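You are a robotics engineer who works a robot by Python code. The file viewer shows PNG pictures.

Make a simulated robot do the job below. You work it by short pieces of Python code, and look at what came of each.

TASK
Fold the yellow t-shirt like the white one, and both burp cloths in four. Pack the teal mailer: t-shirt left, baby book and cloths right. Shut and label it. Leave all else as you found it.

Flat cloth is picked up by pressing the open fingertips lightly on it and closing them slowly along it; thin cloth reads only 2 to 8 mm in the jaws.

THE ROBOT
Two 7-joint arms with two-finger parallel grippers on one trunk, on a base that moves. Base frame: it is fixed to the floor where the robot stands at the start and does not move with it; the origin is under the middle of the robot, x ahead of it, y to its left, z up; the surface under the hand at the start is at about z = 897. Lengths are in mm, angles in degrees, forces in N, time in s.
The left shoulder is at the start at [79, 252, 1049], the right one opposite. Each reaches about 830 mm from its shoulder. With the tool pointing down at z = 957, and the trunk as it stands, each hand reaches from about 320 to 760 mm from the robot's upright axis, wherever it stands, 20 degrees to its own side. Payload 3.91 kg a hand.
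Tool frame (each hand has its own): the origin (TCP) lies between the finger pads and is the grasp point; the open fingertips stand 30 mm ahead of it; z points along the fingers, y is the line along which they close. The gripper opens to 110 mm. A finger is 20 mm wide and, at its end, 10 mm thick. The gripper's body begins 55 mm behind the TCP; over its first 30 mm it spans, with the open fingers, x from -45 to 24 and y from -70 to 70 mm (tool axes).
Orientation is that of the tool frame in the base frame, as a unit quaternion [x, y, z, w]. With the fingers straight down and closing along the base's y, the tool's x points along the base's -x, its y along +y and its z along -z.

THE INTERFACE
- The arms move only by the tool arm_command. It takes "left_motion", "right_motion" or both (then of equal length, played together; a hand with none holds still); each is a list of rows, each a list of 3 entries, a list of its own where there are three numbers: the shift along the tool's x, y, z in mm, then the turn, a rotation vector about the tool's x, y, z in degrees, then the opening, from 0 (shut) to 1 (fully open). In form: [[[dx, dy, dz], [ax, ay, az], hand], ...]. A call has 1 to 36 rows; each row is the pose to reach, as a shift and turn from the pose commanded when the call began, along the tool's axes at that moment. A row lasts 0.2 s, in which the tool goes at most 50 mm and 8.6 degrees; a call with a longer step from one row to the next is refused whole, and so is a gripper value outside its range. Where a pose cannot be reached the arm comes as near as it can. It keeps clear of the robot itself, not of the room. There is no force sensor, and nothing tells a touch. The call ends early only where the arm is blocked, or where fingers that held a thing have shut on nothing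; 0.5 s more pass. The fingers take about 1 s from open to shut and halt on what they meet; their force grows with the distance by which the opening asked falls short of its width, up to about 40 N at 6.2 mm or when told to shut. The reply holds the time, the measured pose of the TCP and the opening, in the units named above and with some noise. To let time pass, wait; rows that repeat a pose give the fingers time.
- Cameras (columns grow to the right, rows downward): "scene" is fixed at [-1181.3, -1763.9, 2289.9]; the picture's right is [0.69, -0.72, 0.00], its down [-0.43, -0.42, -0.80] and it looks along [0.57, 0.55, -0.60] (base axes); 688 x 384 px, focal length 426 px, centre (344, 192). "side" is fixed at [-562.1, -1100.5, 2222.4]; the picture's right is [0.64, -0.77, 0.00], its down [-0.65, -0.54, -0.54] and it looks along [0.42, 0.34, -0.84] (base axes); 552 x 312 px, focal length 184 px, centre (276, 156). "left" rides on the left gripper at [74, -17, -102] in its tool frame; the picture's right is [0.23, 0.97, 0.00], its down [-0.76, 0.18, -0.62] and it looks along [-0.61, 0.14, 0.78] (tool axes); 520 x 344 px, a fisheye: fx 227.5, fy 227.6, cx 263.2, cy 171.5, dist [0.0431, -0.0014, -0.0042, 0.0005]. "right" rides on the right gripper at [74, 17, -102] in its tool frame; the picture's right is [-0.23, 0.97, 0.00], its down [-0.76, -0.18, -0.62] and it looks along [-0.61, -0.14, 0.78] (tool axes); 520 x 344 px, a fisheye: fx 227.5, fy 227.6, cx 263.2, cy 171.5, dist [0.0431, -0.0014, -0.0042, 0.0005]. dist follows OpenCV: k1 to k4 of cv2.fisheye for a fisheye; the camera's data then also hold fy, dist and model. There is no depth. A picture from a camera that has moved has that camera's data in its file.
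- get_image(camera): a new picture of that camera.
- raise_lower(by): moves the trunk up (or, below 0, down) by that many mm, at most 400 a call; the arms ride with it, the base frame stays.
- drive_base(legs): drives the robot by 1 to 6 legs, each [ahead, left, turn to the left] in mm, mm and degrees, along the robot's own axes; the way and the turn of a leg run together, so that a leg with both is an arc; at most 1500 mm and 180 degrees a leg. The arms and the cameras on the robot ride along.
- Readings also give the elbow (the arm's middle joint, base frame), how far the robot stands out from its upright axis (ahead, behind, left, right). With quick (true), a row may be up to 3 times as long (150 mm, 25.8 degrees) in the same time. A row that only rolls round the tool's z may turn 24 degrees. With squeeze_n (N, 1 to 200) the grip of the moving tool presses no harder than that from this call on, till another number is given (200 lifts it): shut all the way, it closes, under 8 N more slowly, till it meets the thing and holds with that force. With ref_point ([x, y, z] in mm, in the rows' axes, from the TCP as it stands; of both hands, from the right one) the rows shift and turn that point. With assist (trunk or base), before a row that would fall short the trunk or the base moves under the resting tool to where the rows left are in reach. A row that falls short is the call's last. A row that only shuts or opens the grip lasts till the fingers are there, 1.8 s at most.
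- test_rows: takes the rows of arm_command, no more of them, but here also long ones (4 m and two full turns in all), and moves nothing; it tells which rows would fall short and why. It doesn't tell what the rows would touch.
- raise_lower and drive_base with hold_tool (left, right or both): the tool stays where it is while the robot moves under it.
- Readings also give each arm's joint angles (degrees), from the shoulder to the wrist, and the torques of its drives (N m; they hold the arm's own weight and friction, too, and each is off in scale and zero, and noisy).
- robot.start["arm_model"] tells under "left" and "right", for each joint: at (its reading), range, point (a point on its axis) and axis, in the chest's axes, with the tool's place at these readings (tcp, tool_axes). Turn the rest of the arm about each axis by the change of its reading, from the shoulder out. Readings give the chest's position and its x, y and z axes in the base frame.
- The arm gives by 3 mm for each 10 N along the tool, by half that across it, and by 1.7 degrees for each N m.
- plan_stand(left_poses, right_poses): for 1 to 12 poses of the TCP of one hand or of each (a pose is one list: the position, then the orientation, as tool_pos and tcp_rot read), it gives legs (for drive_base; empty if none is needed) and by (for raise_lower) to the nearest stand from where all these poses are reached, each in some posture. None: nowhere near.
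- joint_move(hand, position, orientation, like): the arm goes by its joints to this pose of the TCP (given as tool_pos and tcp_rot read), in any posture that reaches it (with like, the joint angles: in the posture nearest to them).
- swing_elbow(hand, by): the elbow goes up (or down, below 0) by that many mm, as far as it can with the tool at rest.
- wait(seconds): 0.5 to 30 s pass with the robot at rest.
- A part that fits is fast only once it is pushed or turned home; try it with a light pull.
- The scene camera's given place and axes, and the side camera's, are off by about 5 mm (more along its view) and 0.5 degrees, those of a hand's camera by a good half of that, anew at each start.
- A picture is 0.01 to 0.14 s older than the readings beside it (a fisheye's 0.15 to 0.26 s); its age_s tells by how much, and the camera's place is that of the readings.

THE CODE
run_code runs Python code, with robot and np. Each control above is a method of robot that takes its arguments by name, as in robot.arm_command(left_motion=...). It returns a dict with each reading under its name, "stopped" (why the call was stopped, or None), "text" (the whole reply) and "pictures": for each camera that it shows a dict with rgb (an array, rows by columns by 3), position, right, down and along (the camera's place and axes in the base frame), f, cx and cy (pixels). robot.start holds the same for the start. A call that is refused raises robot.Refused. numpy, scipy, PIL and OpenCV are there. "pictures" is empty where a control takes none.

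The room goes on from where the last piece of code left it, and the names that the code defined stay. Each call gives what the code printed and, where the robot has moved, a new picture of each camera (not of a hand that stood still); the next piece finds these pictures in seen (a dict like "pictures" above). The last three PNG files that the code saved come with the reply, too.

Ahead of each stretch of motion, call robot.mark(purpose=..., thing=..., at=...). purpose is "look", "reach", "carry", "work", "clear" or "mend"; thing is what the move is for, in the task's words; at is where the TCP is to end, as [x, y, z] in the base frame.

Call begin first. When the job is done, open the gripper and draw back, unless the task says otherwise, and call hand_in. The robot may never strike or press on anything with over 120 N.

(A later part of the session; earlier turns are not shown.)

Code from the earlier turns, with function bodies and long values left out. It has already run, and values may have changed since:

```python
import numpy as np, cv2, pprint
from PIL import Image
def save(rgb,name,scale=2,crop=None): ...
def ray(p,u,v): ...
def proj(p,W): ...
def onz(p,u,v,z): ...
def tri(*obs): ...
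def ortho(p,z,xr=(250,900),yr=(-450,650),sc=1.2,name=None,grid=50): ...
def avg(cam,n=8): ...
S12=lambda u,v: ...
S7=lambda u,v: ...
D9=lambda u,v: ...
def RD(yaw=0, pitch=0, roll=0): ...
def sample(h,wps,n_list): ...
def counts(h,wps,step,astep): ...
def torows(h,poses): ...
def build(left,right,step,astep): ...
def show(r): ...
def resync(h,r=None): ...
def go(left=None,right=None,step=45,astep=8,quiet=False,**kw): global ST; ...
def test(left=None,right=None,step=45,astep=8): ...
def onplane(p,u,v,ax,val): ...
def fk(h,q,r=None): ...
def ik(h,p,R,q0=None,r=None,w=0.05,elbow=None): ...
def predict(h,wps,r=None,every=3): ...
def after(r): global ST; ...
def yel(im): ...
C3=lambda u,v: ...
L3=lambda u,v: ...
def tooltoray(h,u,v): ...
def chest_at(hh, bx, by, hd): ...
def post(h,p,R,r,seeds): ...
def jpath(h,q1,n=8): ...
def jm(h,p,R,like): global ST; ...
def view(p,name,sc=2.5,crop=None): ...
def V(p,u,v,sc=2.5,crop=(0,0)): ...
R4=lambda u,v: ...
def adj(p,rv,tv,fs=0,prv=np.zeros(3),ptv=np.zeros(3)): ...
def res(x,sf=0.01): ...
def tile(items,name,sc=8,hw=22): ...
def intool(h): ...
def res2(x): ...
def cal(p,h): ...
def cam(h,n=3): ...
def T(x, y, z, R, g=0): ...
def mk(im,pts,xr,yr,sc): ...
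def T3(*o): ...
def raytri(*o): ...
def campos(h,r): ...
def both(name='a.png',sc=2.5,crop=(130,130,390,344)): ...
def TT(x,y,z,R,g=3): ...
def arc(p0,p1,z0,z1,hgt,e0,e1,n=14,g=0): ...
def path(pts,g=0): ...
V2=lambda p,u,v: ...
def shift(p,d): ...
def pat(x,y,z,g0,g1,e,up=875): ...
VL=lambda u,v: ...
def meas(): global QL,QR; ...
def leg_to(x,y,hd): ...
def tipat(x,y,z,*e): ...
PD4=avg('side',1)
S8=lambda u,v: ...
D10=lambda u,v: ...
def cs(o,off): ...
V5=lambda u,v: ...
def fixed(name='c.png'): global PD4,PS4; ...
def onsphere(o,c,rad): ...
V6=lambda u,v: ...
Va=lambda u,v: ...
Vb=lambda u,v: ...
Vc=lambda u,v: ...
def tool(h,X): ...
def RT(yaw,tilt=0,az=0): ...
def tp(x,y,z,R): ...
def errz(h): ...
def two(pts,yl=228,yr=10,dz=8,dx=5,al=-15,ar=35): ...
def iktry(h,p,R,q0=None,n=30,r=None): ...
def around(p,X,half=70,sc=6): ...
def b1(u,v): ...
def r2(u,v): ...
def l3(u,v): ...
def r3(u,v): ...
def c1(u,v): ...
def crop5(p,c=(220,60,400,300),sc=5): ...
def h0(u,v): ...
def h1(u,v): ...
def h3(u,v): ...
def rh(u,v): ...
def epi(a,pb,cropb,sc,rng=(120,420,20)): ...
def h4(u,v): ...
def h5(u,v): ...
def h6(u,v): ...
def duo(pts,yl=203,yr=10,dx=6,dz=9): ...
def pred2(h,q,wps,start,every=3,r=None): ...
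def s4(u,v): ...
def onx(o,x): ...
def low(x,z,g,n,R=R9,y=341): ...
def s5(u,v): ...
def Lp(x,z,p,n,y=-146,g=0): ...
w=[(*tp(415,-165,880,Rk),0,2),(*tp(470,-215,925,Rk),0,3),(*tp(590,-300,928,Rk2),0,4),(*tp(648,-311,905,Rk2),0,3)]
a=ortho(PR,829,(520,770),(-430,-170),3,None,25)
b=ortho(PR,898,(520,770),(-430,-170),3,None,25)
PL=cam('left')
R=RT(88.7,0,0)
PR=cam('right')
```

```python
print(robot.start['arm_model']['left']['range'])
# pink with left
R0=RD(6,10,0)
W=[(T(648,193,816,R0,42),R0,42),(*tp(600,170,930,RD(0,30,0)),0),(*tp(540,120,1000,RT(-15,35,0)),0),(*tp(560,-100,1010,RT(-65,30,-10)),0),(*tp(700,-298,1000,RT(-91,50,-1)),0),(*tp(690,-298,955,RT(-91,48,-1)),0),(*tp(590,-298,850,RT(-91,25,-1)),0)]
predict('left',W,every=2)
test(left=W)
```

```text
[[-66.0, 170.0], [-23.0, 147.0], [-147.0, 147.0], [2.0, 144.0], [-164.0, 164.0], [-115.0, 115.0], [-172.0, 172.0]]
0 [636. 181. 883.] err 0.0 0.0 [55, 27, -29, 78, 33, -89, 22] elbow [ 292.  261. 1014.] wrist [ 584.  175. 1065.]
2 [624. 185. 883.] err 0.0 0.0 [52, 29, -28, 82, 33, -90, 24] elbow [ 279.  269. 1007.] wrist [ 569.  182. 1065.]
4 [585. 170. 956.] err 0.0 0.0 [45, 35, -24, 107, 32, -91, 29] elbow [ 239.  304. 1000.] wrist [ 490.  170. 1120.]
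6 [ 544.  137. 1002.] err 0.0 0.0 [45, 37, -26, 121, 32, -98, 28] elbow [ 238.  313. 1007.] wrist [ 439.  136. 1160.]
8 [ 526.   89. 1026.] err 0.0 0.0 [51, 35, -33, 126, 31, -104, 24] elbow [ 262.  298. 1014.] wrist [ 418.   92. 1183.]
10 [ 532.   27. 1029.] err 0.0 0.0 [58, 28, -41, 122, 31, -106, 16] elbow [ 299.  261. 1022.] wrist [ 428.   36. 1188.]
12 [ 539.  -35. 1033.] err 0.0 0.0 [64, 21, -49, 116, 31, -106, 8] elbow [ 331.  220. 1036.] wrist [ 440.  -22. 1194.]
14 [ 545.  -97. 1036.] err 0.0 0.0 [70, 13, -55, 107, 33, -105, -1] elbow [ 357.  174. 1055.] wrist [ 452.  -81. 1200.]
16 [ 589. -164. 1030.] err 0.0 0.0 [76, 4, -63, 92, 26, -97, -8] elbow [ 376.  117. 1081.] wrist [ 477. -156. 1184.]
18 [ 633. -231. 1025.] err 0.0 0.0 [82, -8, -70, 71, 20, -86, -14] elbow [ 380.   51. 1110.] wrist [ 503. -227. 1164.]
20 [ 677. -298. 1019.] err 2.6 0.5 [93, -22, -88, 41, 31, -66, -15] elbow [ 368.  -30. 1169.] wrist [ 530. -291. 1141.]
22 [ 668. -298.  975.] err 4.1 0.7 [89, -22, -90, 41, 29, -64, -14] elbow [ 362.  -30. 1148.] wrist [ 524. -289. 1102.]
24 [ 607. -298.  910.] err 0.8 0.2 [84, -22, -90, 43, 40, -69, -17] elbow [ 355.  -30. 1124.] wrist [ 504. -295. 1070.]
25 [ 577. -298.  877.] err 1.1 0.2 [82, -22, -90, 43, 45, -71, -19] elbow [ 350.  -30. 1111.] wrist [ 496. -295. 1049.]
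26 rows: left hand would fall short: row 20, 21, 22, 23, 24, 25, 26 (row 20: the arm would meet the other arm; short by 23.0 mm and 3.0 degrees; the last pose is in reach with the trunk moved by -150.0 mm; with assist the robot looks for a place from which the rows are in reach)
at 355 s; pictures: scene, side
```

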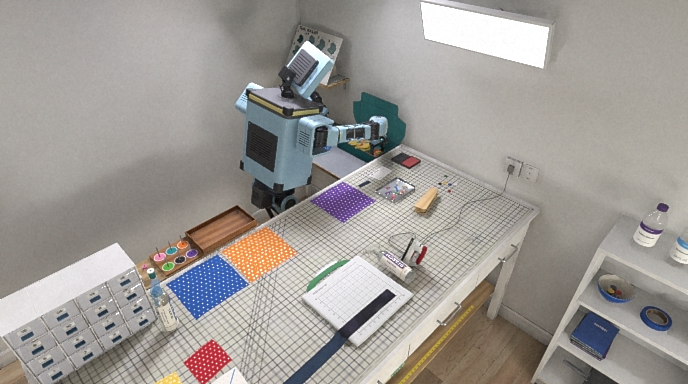

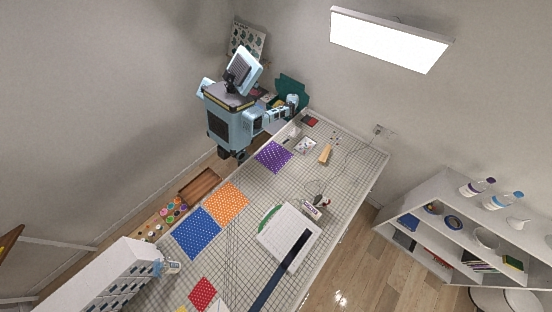

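```python
R=RT(88.7,0,0); Rw=RT(88,12,70)
Wr=[(None,None,102,2),(*tp(648,-305,925,R),102,3),(*tp(625,-440,1000,Rw),42,5)]
test(right=Wr)
robot.mark(purpose="clear",thing="baby book",at=[float(v) for v in tp(625,-440,1000,Rw)[0]])
r=go(right=Wr,squeeze_n=200)
PR=cam('right'); view(PR,'a.png',2)
PL=cam('left'); ortho(PL,821,(520,780),(100,360),3.2,'b.png',20);
```

```text
10 rows: every row is in reach
left [628.8, 169.5, 917.2] err [-0.   0.5 -0.6] ang 0.2 grip 43.0 elbow [281.0, 272.2, 1012.9] q [53, 29, -29, 88, 32, -90, 24]
right [622.2, -446.2, 1029.2] err [-0.7 -0.3 -0.1] ang 0.4 grip 41.9 elbow [326.0, -603.9, 1237.0] q [107, 47, -97, 76, 101, -77, -61]
t 358.0 stopped None chest [56.7, -129.6, 1234.2] out [630.0, 280.0, 480.0, 540.0]
at 358 s; pictures: scene, right, side, a.png, b.png
```

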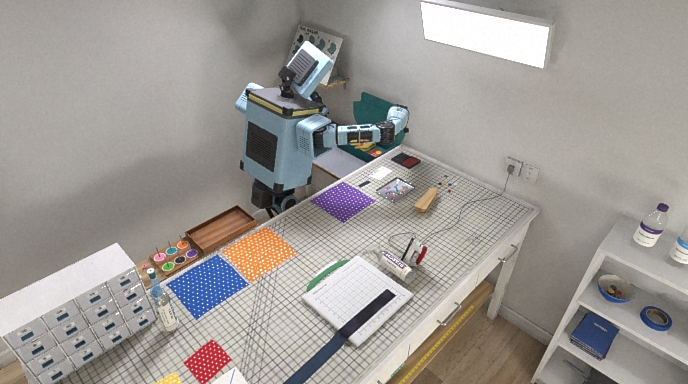

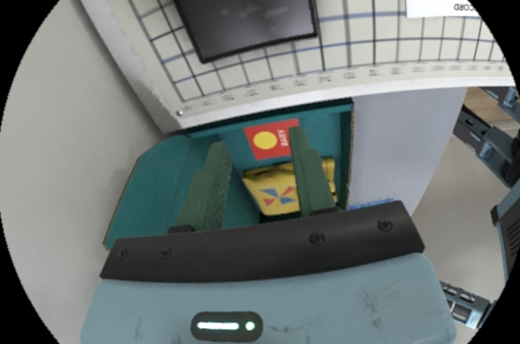

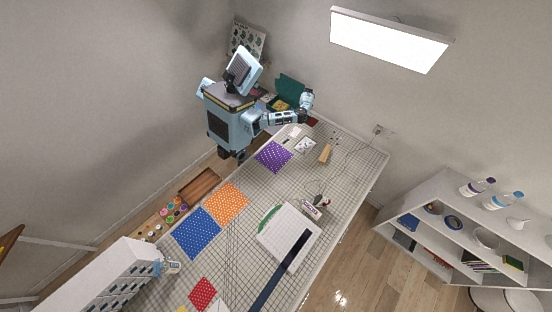

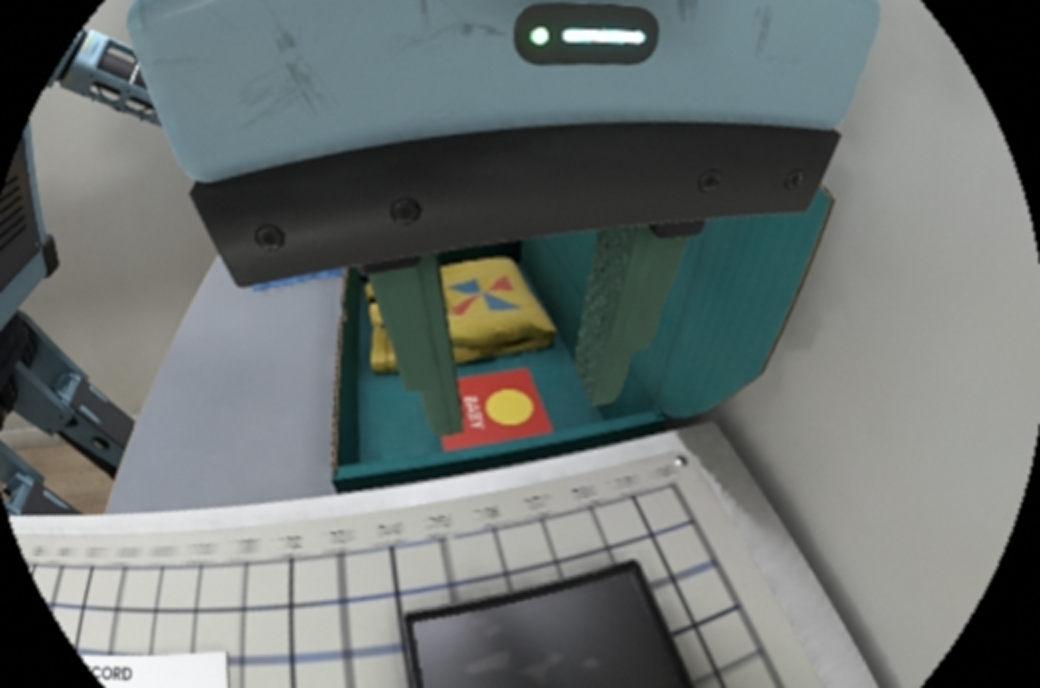

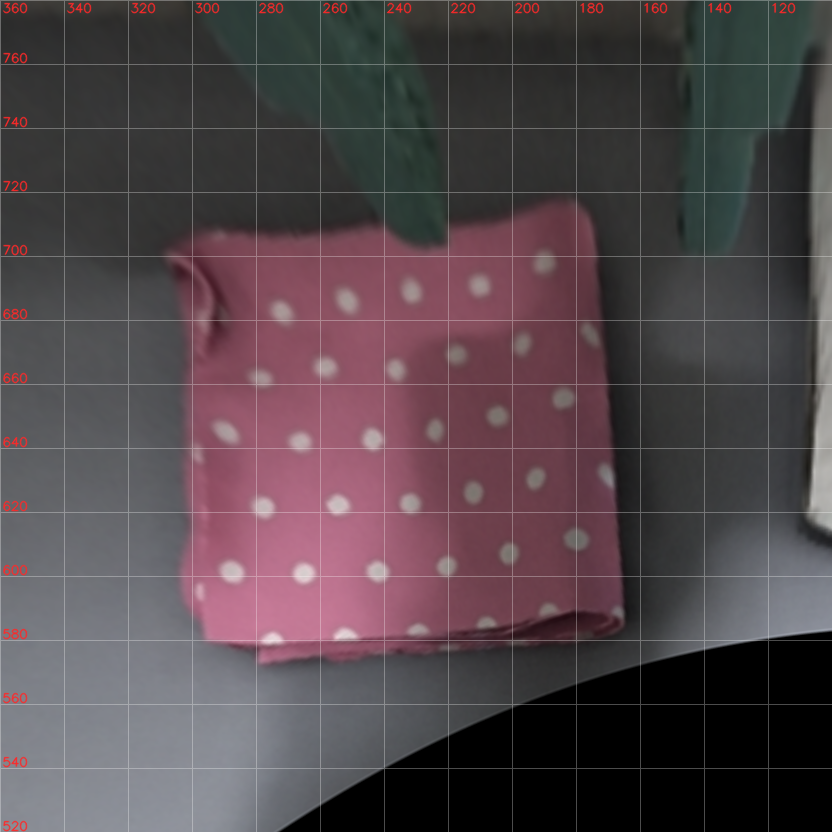

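```python
R0=RD(5,15,0)
P=T(648,189,815.5,R0,42)
robot.mark(purpose="reach",thing="pink burp cloth",at=[float(v) for v in P])
r=go(left=[(T(648,187,836,R0,42),R0,42,2),(P,R0,42,3)])
print(errz('left'))
PL=cam('left'); view(PL,'a.png',2)
```

```text
left [640.1, 187.7, 851.7] err [-0.2 -0.6  4.8] ang 0.3 grip 43.0 elbow [292.0, 253.0, 1010.0] q [54, 26, -29, 72, 32, -85, 21]
right [621.8, -446.4, 1029.1] err [-1.1 -0.5 -0.2] ang 0.4 grip 41.9 elbow [326.0, -603.9, 1237.0] q [107, 47, -97, 76, 101, -77, -61]
t 359.4 stopped None chest [55.9, -130.3, 1234.3] out [630.0, 280.0, 460.0, 540.0]
4.763444282854039
at 359 s; pictures: scene, left, side, a.png
```

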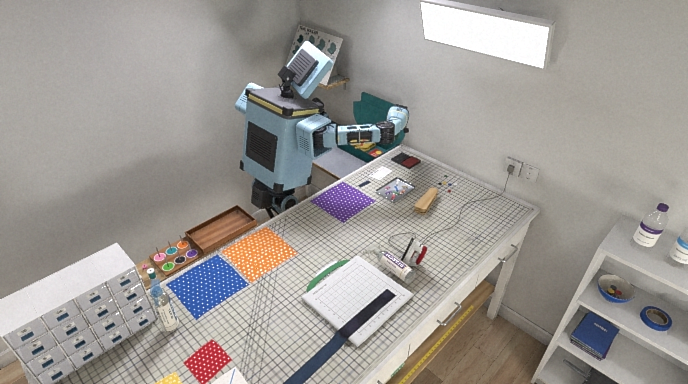

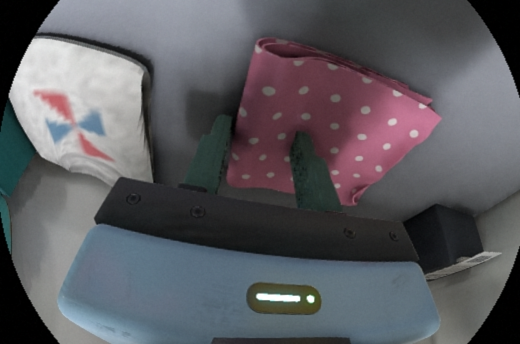

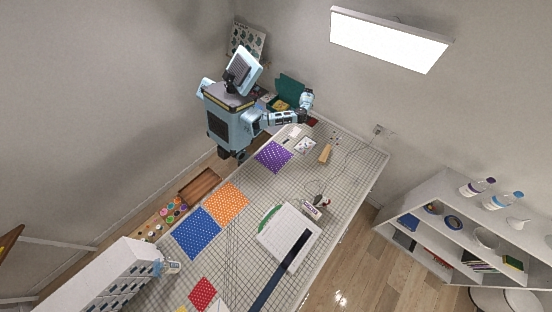

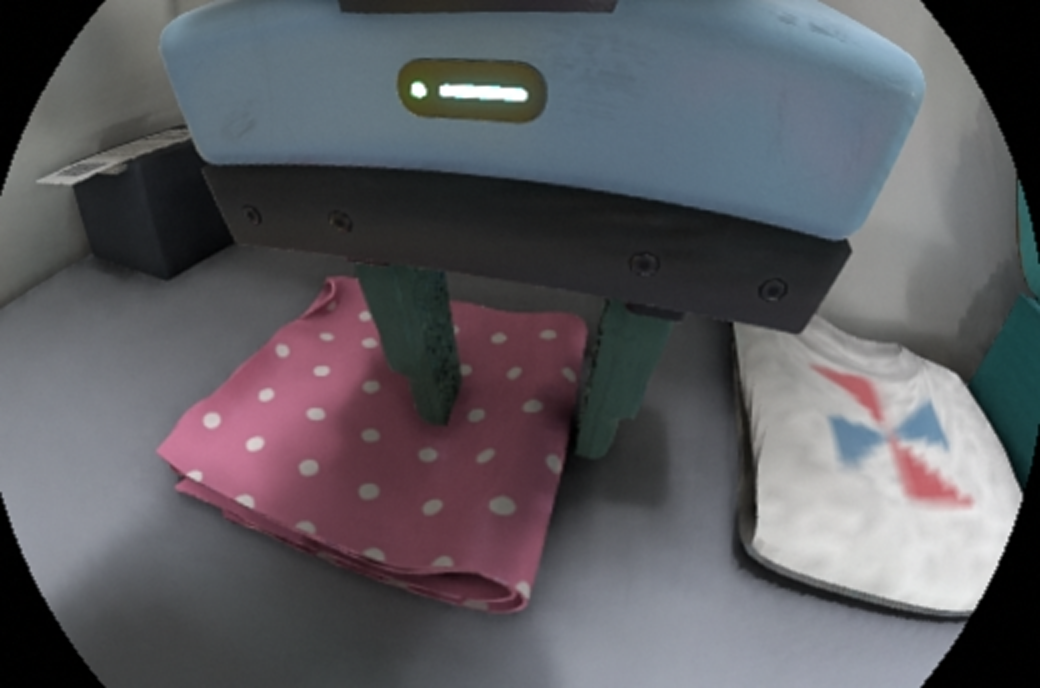

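```python
P1=T(648,189,817,R0,42)
robot.mark(purpose="reach",thing="pink burp cloth",at=[float(v) for v in P1])
r=go(left=[(P1,R0,30,3),(P1,R0,0,7),(None,None,0,1)])
PL=cam('left'); view(PL,'a.png',2)
```

```text
left [641.2, 187.4, 851.7] err [ 0.9 -0.9  3.3] ang 0.5 grip 3.8 elbow [292.0, 253.0, 1010.0] q [54, 26, -29, 72, 32, -85, 21]
right [622.2, -445.5, 1029.5] err [-0.7  0.4  0.2] ang 0.4 grip 41.9 elbow [326.0, -603.9, 1237.0] q [107, 47, -97, 76, 101, -77, -60]
t 368.2 stopped None chest [56.5, -130.0, 1234.3] out [630.0, 280.0, 460.0, 540.0]
at 368 s; pictures: scene, left, side, a.png
```

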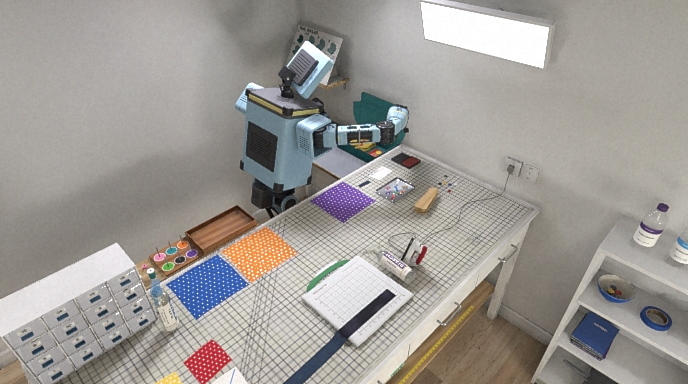

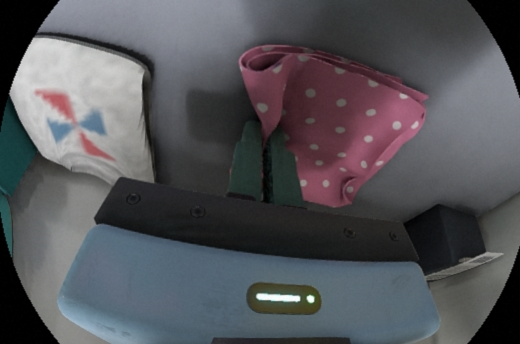

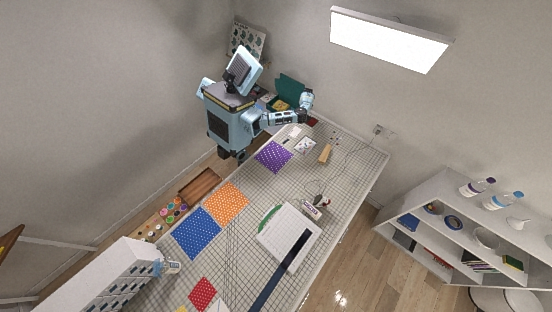

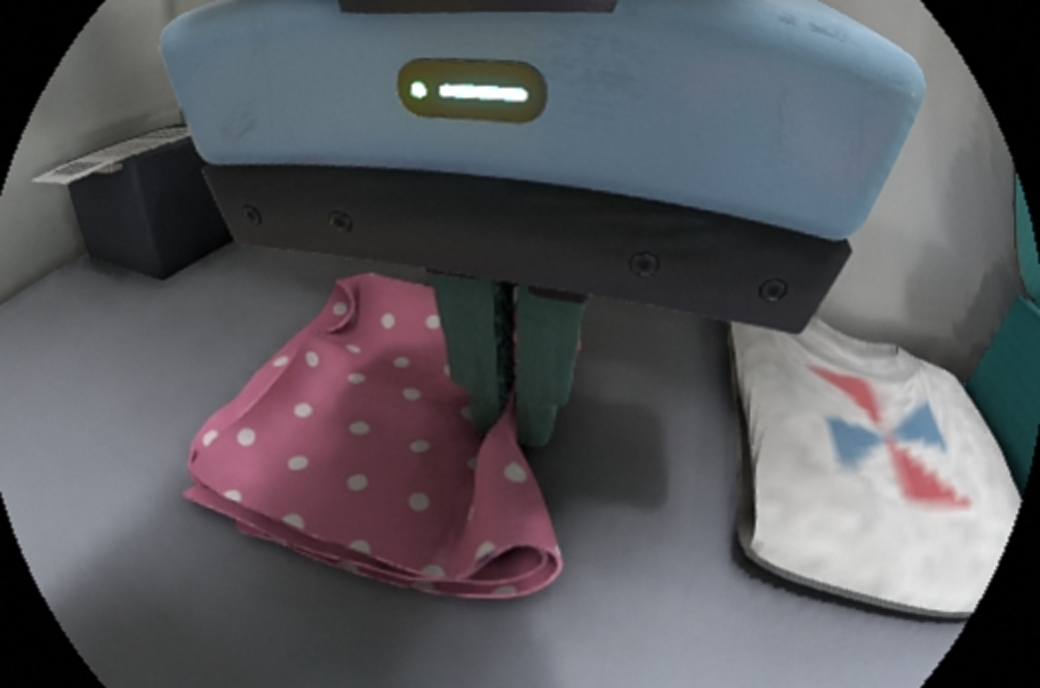

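```python
W=[(*tp(642,200,860,RD(5,17,0)),0,2),(*tp(605,215,935,RD(3,25,0)),0,4),(*tp(555,175,1010,RD(-10,25,8)),0,4),(*tp(530,40,1040,RD(-50,20,15)),0,6),(*tp(560,-160,1040,RD(-80,17,22)),0,6),(*tp(640,-298,1035,RD(-91,15,30)),0,5)]
predict('left',W,every=3)
test(left=W+[(*tp(700,-298,965,RD(-91,15,35)),0),(*tp(600,-298,850,RD(-91,15,20)),0)])
```

```text
0 [637. 194. 869.] err 0.0 0.0 [54, 27, -28, 75, 33, -87, 22] elbow [ 287.  262. 1012.] wrist [ 585.  189. 1051.]
3 [613. 207. 925.] err 0.0 0.0 [50, 33, -24, 91, 35, -92, 24] elbow [ 264.  294. 1014.] wrist [ 545.  202. 1103.]
6 [580. 204. 981.] err 0.0 0.0 [48, 38, -22, 105, 37, -97, 25] elbow [ 247.  319. 1021.] wrist [ 499.  198. 1153.]
9 [ 542.  173. 1037.] err 0.0 0.0 [52, 40, -24, 117, 41, -108, 23] elbow [ 258.  326. 1038.] wrist [ 459.  164. 1207.]
12 [ 530.  108. 1052.] err 0.0 0.0 [58, 36, -31, 120, 44, -110, 13] elbow [ 284.  306. 1044.] wrist [ 447.  114. 1223.]
15 [ 518.   43. 1067.] err 0.0 0.0 [64, 31, -37, 121, 48, -112, 3] elbow [ 315.  276. 1055.] wrist [ 441.   63. 1240.]
18 [ 533.  -55. 1067.] err 0.0 0.0 [70, 19, -47, 113, 45, -108, -5] elbow [ 352.  211. 1064.] wrist [ 454.  -24. 1237.]
21 [ 548. -153. 1067.] err 0.0 0.0 [76, 8, -55, 100, 43, -101, -16] elbow [ 376.  142. 1085.] wrist [ 471. -110. 1235.]
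24 [ 595. -235. 1063.] err 0.0 0.0 [82, -4, -59, 79, 39, -90, -25] elbow [ 386.   72. 1115.] wrist [ 509. -188. 1226.]
26 [ 626. -290. 1060.] err 0.0 0.0 [86, -14, -61, 60, 38, -80, -32] elbow [ 381.   17. 1142.] wrist [ 535. -239. 1219.]
34 rows: every row is in reach
at 368 s; pictures: scene, side
```

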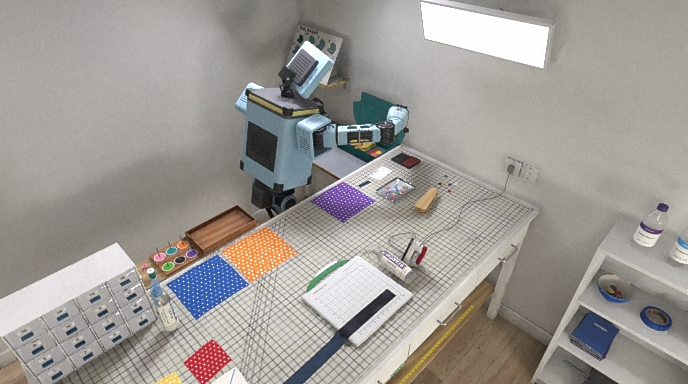

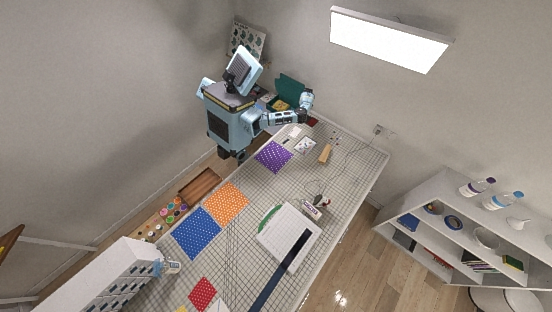

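```python
robot.mark(purpose="carry",thing="pink burp cloth",at=[600,-298,878])
r=go(left=W[:3])
PL=cam('left'); view(PL,'a.png',2); fixed('c.png')
```

```text
left [541.7, 173.6, 1037.6] err [-0.2  0.1  0.7] ang 0.2 grip 3.6 elbow [258.1, 338.1, 1050.0] q [54, 43, -27, 117, 43, -106, 26]
right [622.4, -445.5, 1029.8] err [-0.5  0.4  0.5] ang 0.4 grip 41.9 elbow [326.0, -603.9, 1237.0] q [108, 47, -97, 76, 101, -77, -60]
t 370.8 stopped None chest [56.9, -129.8, 1234.2] out [630.0, 280.0, 550.0, 540.0]
at 372 s; pictures: scene, left, side, a.png, c.png
```

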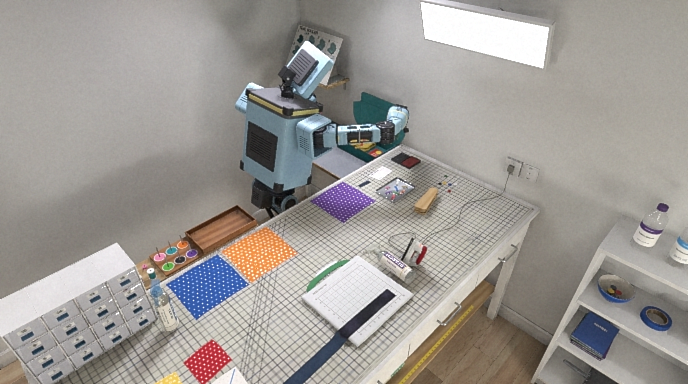

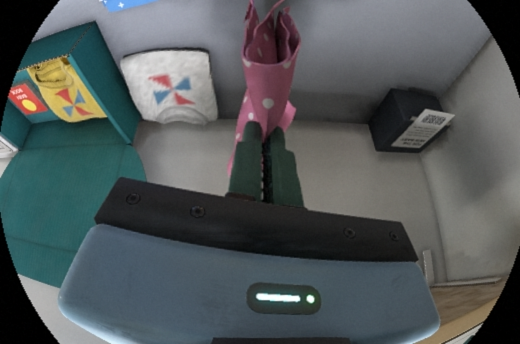

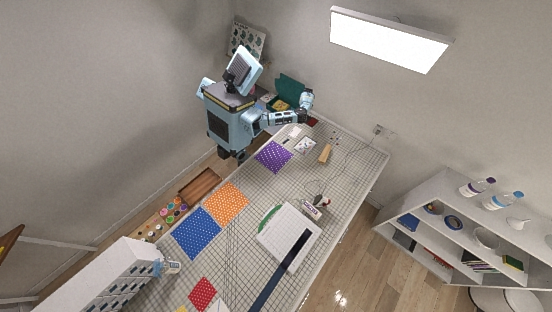

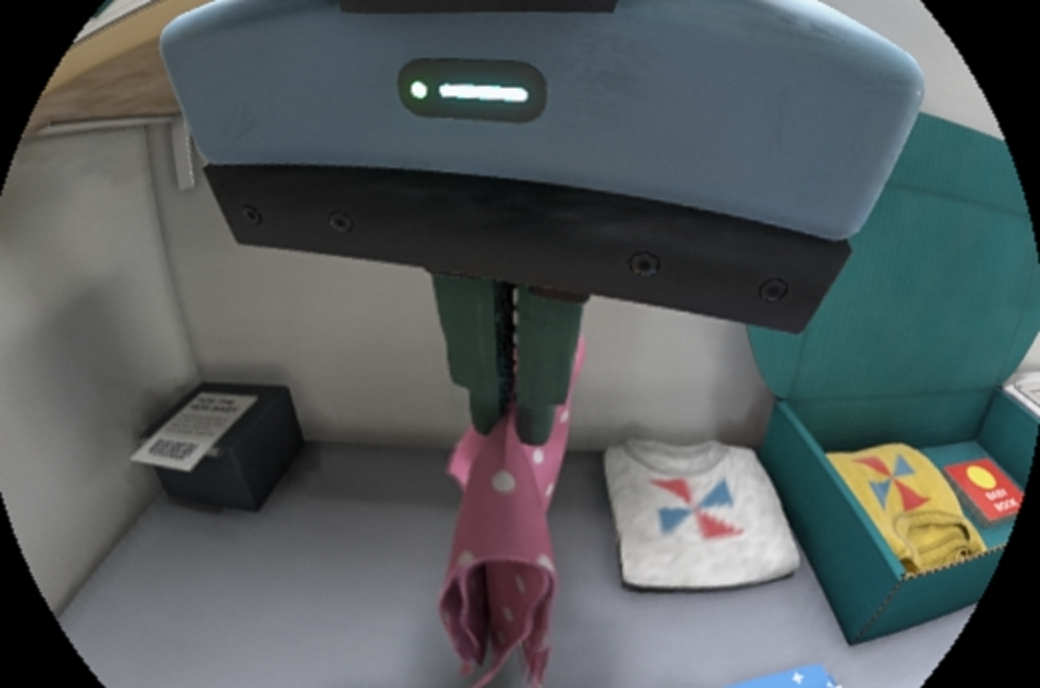

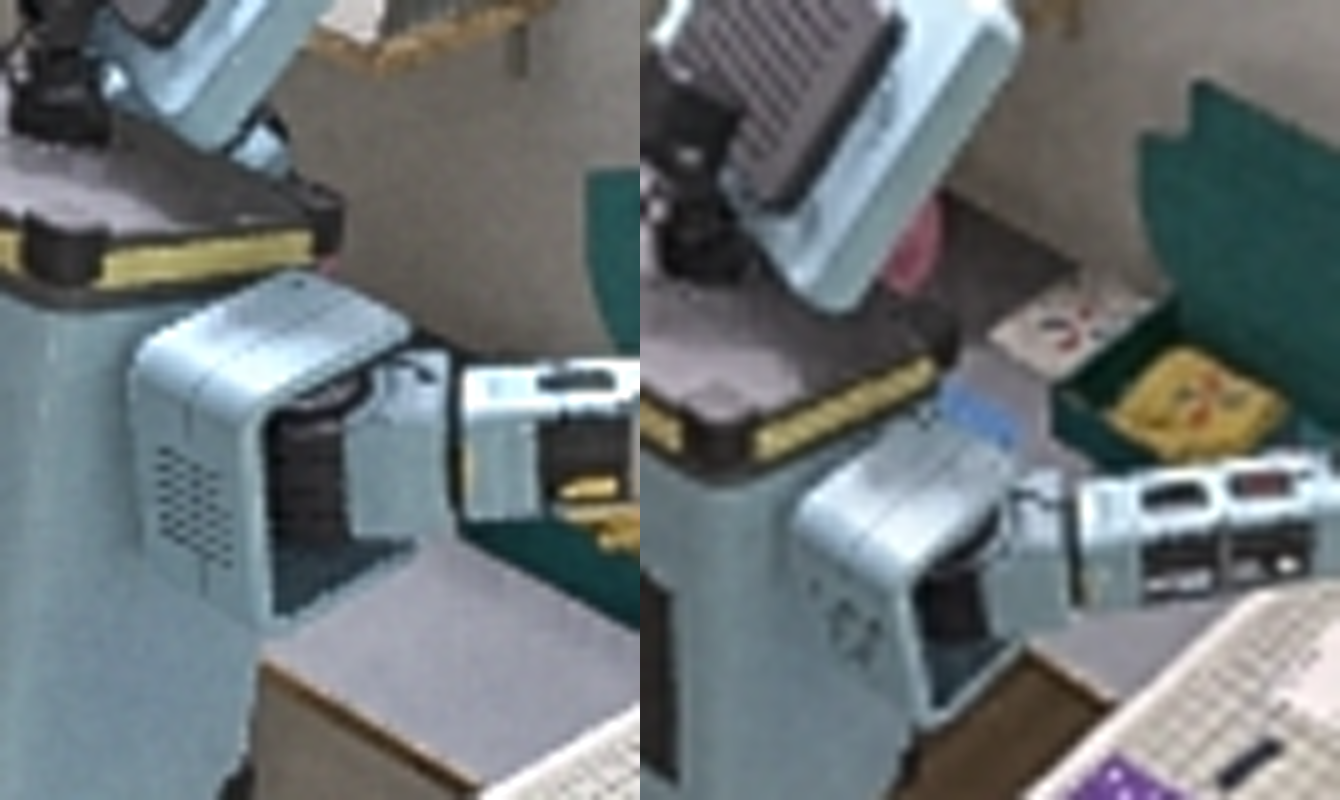

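```python
PLab1=PL
robot.mark(purpose="carry",thing="pink burp cloth",at=[600,-298,878])
r=go(left=W[3:])
PL=cam('left'); PR=cam('right'); view(PL,'a.png',2); view(PR,'b.png',2); fixed('c.png')
```

```text
left [625.3, -290.1, 1060.9] err [-0.3 -0.1  0.8] ang 0.4 grip 3.6 elbow [389.9, 28.1, 1162.0] q [91, -12, -69, 60, 46, -76, -28]
right [622.4, -445.4, 1029.3] err [-0.5  0.5 -0. ] ang 0.4 grip 41.9 elbow [326.0, -603.9, 1237.0] q [108, 47, -97, 76, 101, -77, -60]
t 375.8 stopped None chest [57.3, -129.8, 1233.4] out [630.0, 280.0, 320.0, 540.0]
at 378 s; pictures: scene, left, side, a.png, b.png, c.png
```

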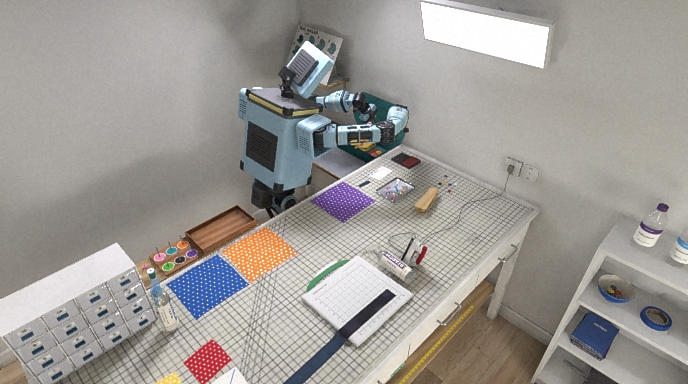

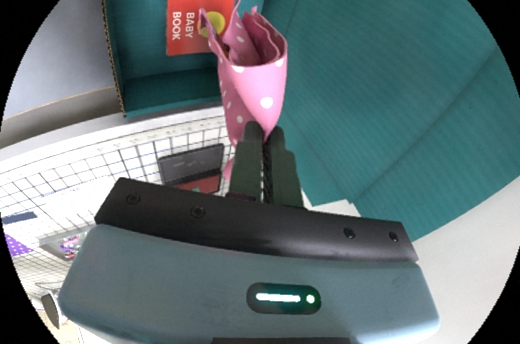

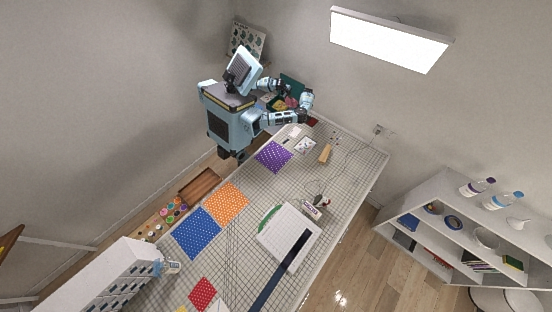

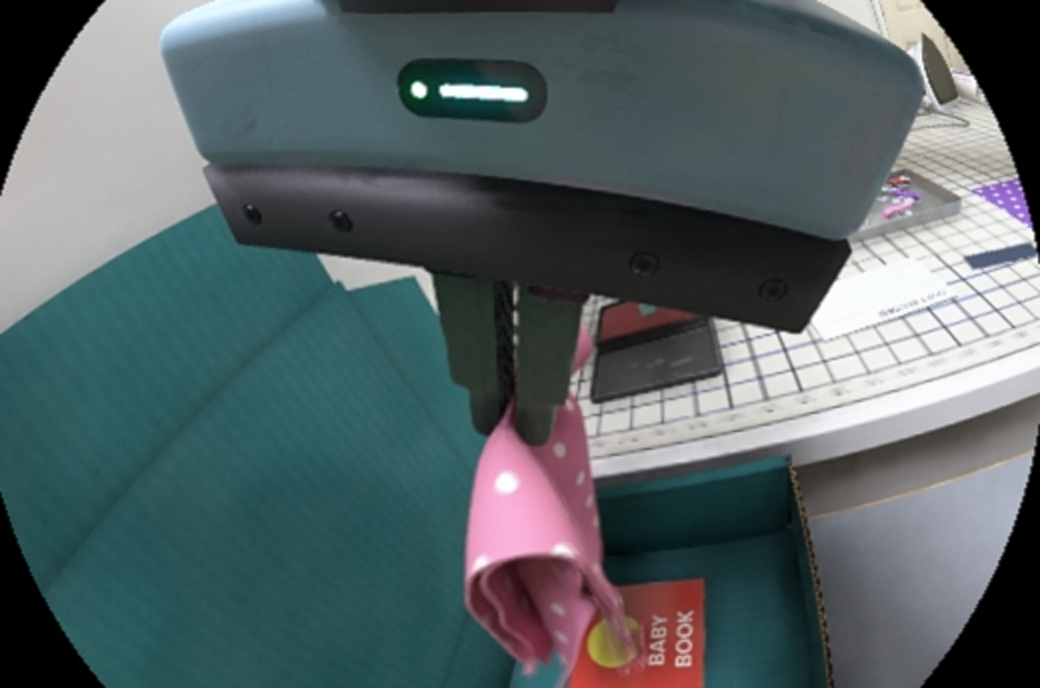

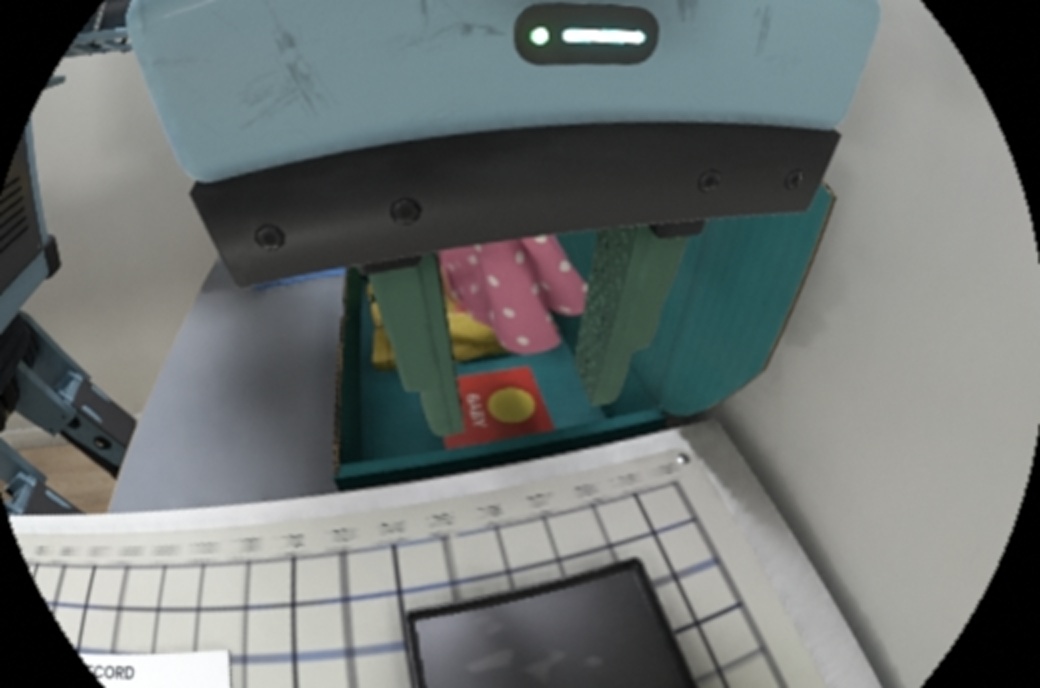

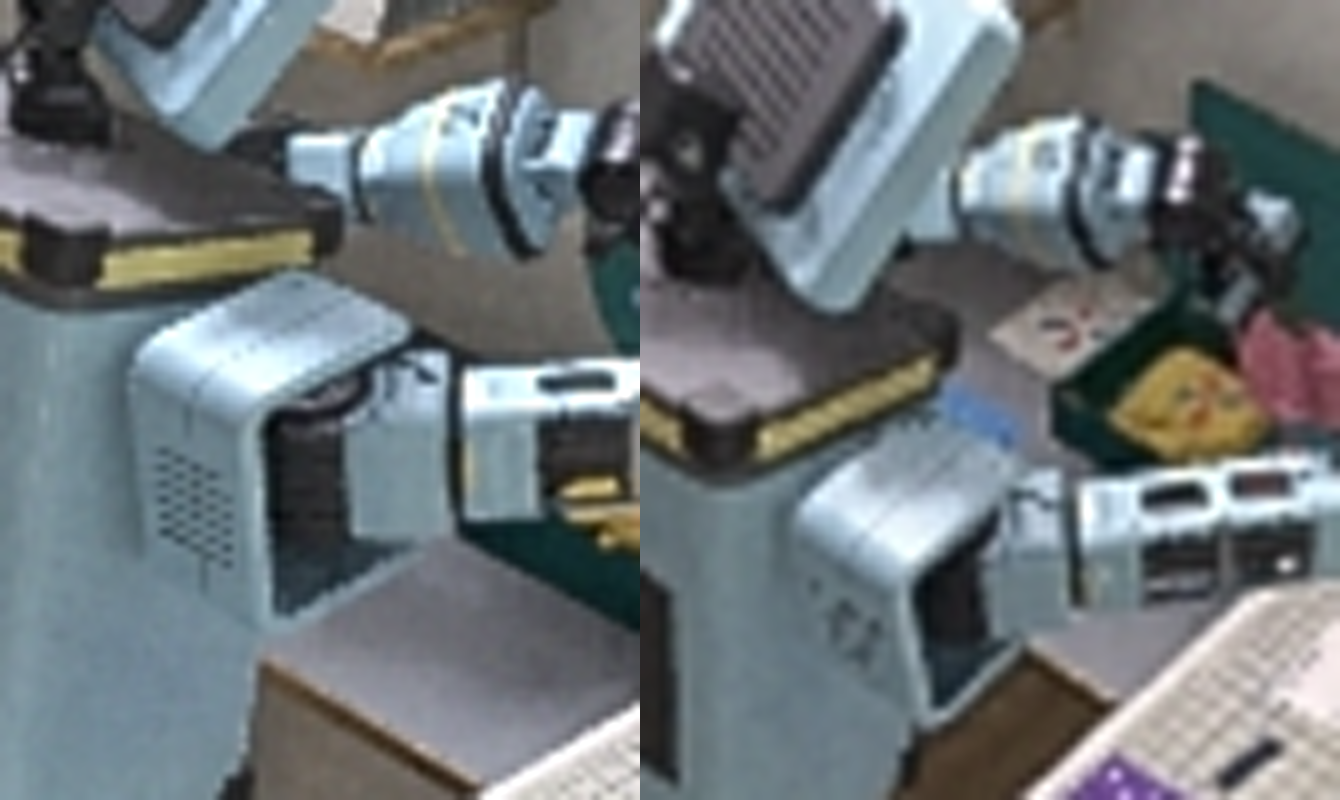

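```python
def ony(o,y):
    d=ray(*o);p=np.array(o[0]['position']);return (p+d*(y-p[1])/d[1]).round()
for uv in [(525,352),(572,315),(470,300),(455,265)]:
    print(uv,[ony(V(PR,*uv,2),y).tolist() for y in(-370,-345,-300,-250)])
for uv in [(640,670),(530,675),(470,580),(600,560),(585,335)]:
    print(uv,[onz(*V(PL,*uv,2),z).round().tolist() for z in(1020,960,920,900)])
# book corners from left cam
for uv in [(703,579),(703,686)]: print(onz(*V(PL,*uv,2),833).round())
for uv in [(790,455),(620,483)]: print('rim',onz(*V(PL,*uv,2),891).round())
for uv in [(785,532),(640,553)]: print('floor',onz(*V(PL,*uv,2),821).round())
ps=PD4
for uv in [(1245,345),(1262,310),(1310,330),(1338,420),(1265,400)]:
    u=225+(uv[0]-640+.5)/10-.5; v=65+(uv[1]+.5)/10-.5
    print(uv,onx((ps,u,v),645))
Image.fromarray(cv2.resize(avg('side',6)['rgb'][80:125,270:315],None,fx=18,fy=18,interpolation=cv2.INTER_CUBIC)).save('c.png')
```

```text
(525, 352) [[651.0, -370.0, 955.0], [659.0, -345.0, 932.0], [674.0, -300.0, 891.0], [691.0, -250.0, 846.0]]
(572, 315) [[675.0, -370.0, 975.0], [687.0, -345.0, 955.0], [708.0, -300.0, 919.0], [732.0, -250.0, 880.0]]
(470, 300) [[623.0, -370.0, 992.0], [627.0, -345.0, 975.0], [635.0, -300.0, 943.0], [643.0, -250.0, 909.0]]
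(455, 265) [[617.0, -370.0, 1011.0], [620.0, -345.0, 997.0], [626.0, -300.0, 971.0], [633.0, -250.0, 942.0]]
(640, 670) [[598.0, -218.0, 1020.0], [613.0, -235.0, 960.0], [624.0, -246.0, 920.0], [629.0, -252.0, 900.0]]
(530, 675) [[624.0, -216.0, 1020.0], [655.0, -232.0, 960.0], [676.0, -243.0, 920.0], [686.0, -248.0, 900.0]]
(470, 580) [[649.0, -243.0, 1020.0], [695.0, -275.0, 960.0], [726.0, -296.0, 920.0], [741.0, -307.0, 900.0]]
(600, 560) [[610.0, -248.0, 1020.0], [633.0, -282.0, 960.0], [648.0, -306.0, 920.0], [656.0, -317.0, 900.0]]
(585, 335) [[625.0, -361.0, 1020.0], [657.0, -463.0, 960.0], [678.0, -531.0, 920.0], [688.0, -565.0, 900.0]]
[ 606. -331.  833.]
[ 607. -259.  833.]
rim [ 538. -374.  891.]
rim [ 650. -380.  891.]
floor [ 546. -363.  821.]
floor [ 654. -365.  821.]
(1245, 345) [ 645. -223.  962.]
(1262, 310) [ 645. -242. 1015.]
(1310, 330) [ 645. -300. 1021.]
(1338, 420) [ 645. -343.  932.]
(1265, 400) [ 645. -252.  906.]
at 378 s; pictures: c.png
```

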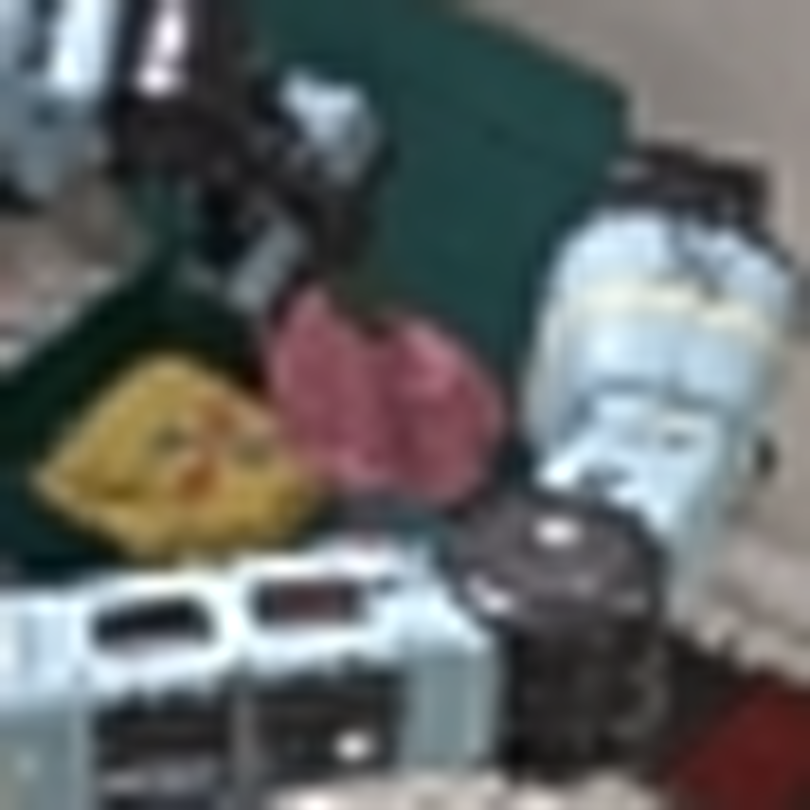

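```python
Y=-291
W=[(*tp(694,Y,985,RD(-91,15,34)),0,3),(*tp(700,Y,952,RD(-91,15,34)),0,2),(*tp(688,Y,935,RD(-91,15,32)),0,2),(*tp(658,Y,913,RD(-91,15,30)),0,3)]
test(left=W)
robot.mark(purpose="carry",thing="pink burp cloth",at=[580,-284,875])
r=go(left=W)
PL=cam('left'); PR=cam('right'); view(PL,'a.png',2); view(PR,'b.png',4,(150,100,350,260))
```

```text
10 rows: every row is in reach
left [642.8, -283.0, 939.0] err [-0.8 -0.   0.9] ang 0.2 grip 3.6 elbow [372.0, 18.2, 1112.0] q [82, -13, -75, 49, 42, -62, -31]
right [622.4, -445.3, 1029.4] err [-0.5  0.6  0.1] ang 0.4 grip 41.9 elbow [326.0, -603.9, 1237.0] q [108, 47, -97, 76, 101, -77, -60]
t 380.5 stopped None chest [57.4, -129.8, 1233.1] out [630.0, 280.0, 320.0, 540.0]
at 381 s; pictures: scene, left, side, a.png, b.png
```

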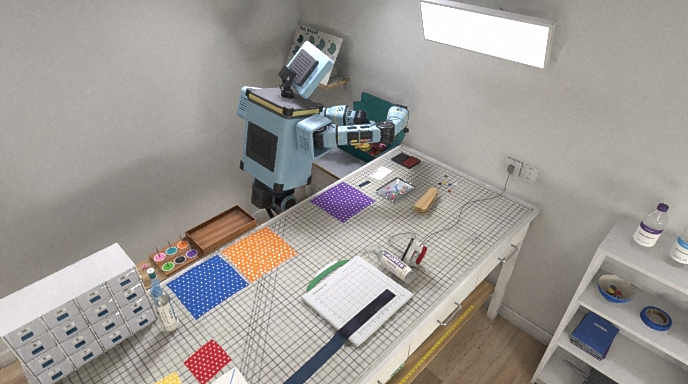

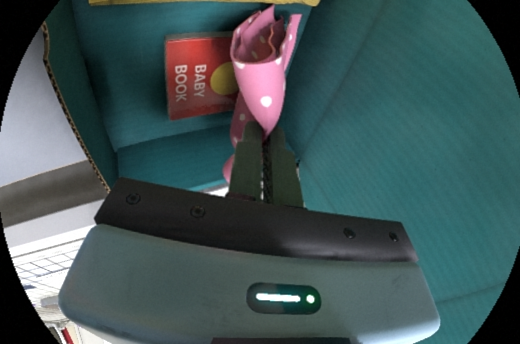

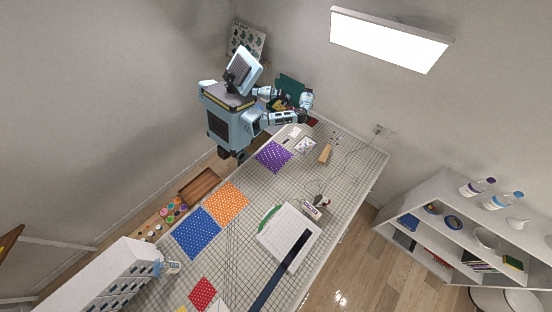

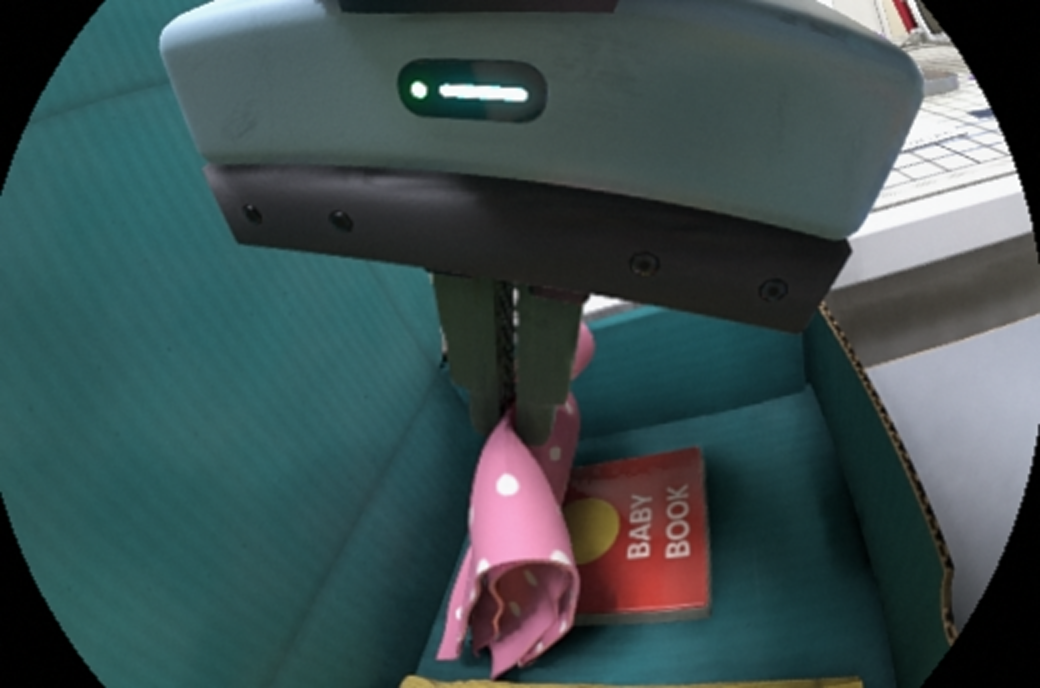

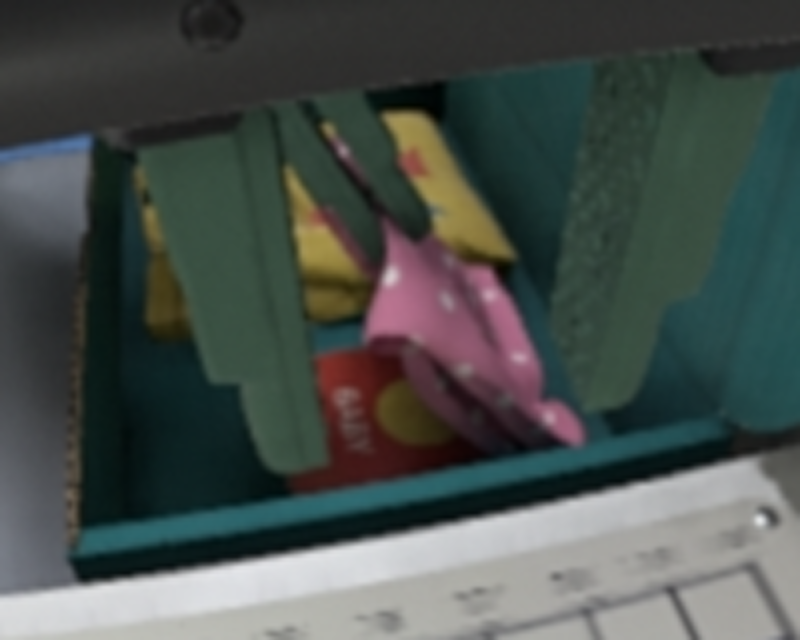

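```python
W=[(*tp(625,Y,892,RD(-91,15,28)),0,3),(*tp(602,Y,866,RD(-91,15,26)),0,3),(*tp(591,Y,846,RD(-91,15,24)),0,2)]
test(left=W)
r=go(left=W)
PL=cam('left'); PR=cam('right'); view(PL,'a.png',2); view(PR,'b.png',4,(150,100,350,260))
```

```text
8 rows: every row is in reach
left [579.1, -283.1, 873.5] err [-0.3 -0.1  1. ] ang 0.4 grip 3.6 elbow [356.1, 36.9, 1066.0] q [74, -10, -77, 59, 39, -64, -25]
right [622.4, -445.3, 1029.4] err [-0.5  0.6  0.1] ang 0.4 grip 41.9 elbow [326.0, -603.9, 1237.0] q [108, 47, -97, 76, 101, -77, -60]
t 382.7 stopped None chest [57.5, -129.8, 1233.1] out [630.0, 280.0, 320.0, 540.0]
at 383 s; pictures: scene, left, side, a.png, b.png
```

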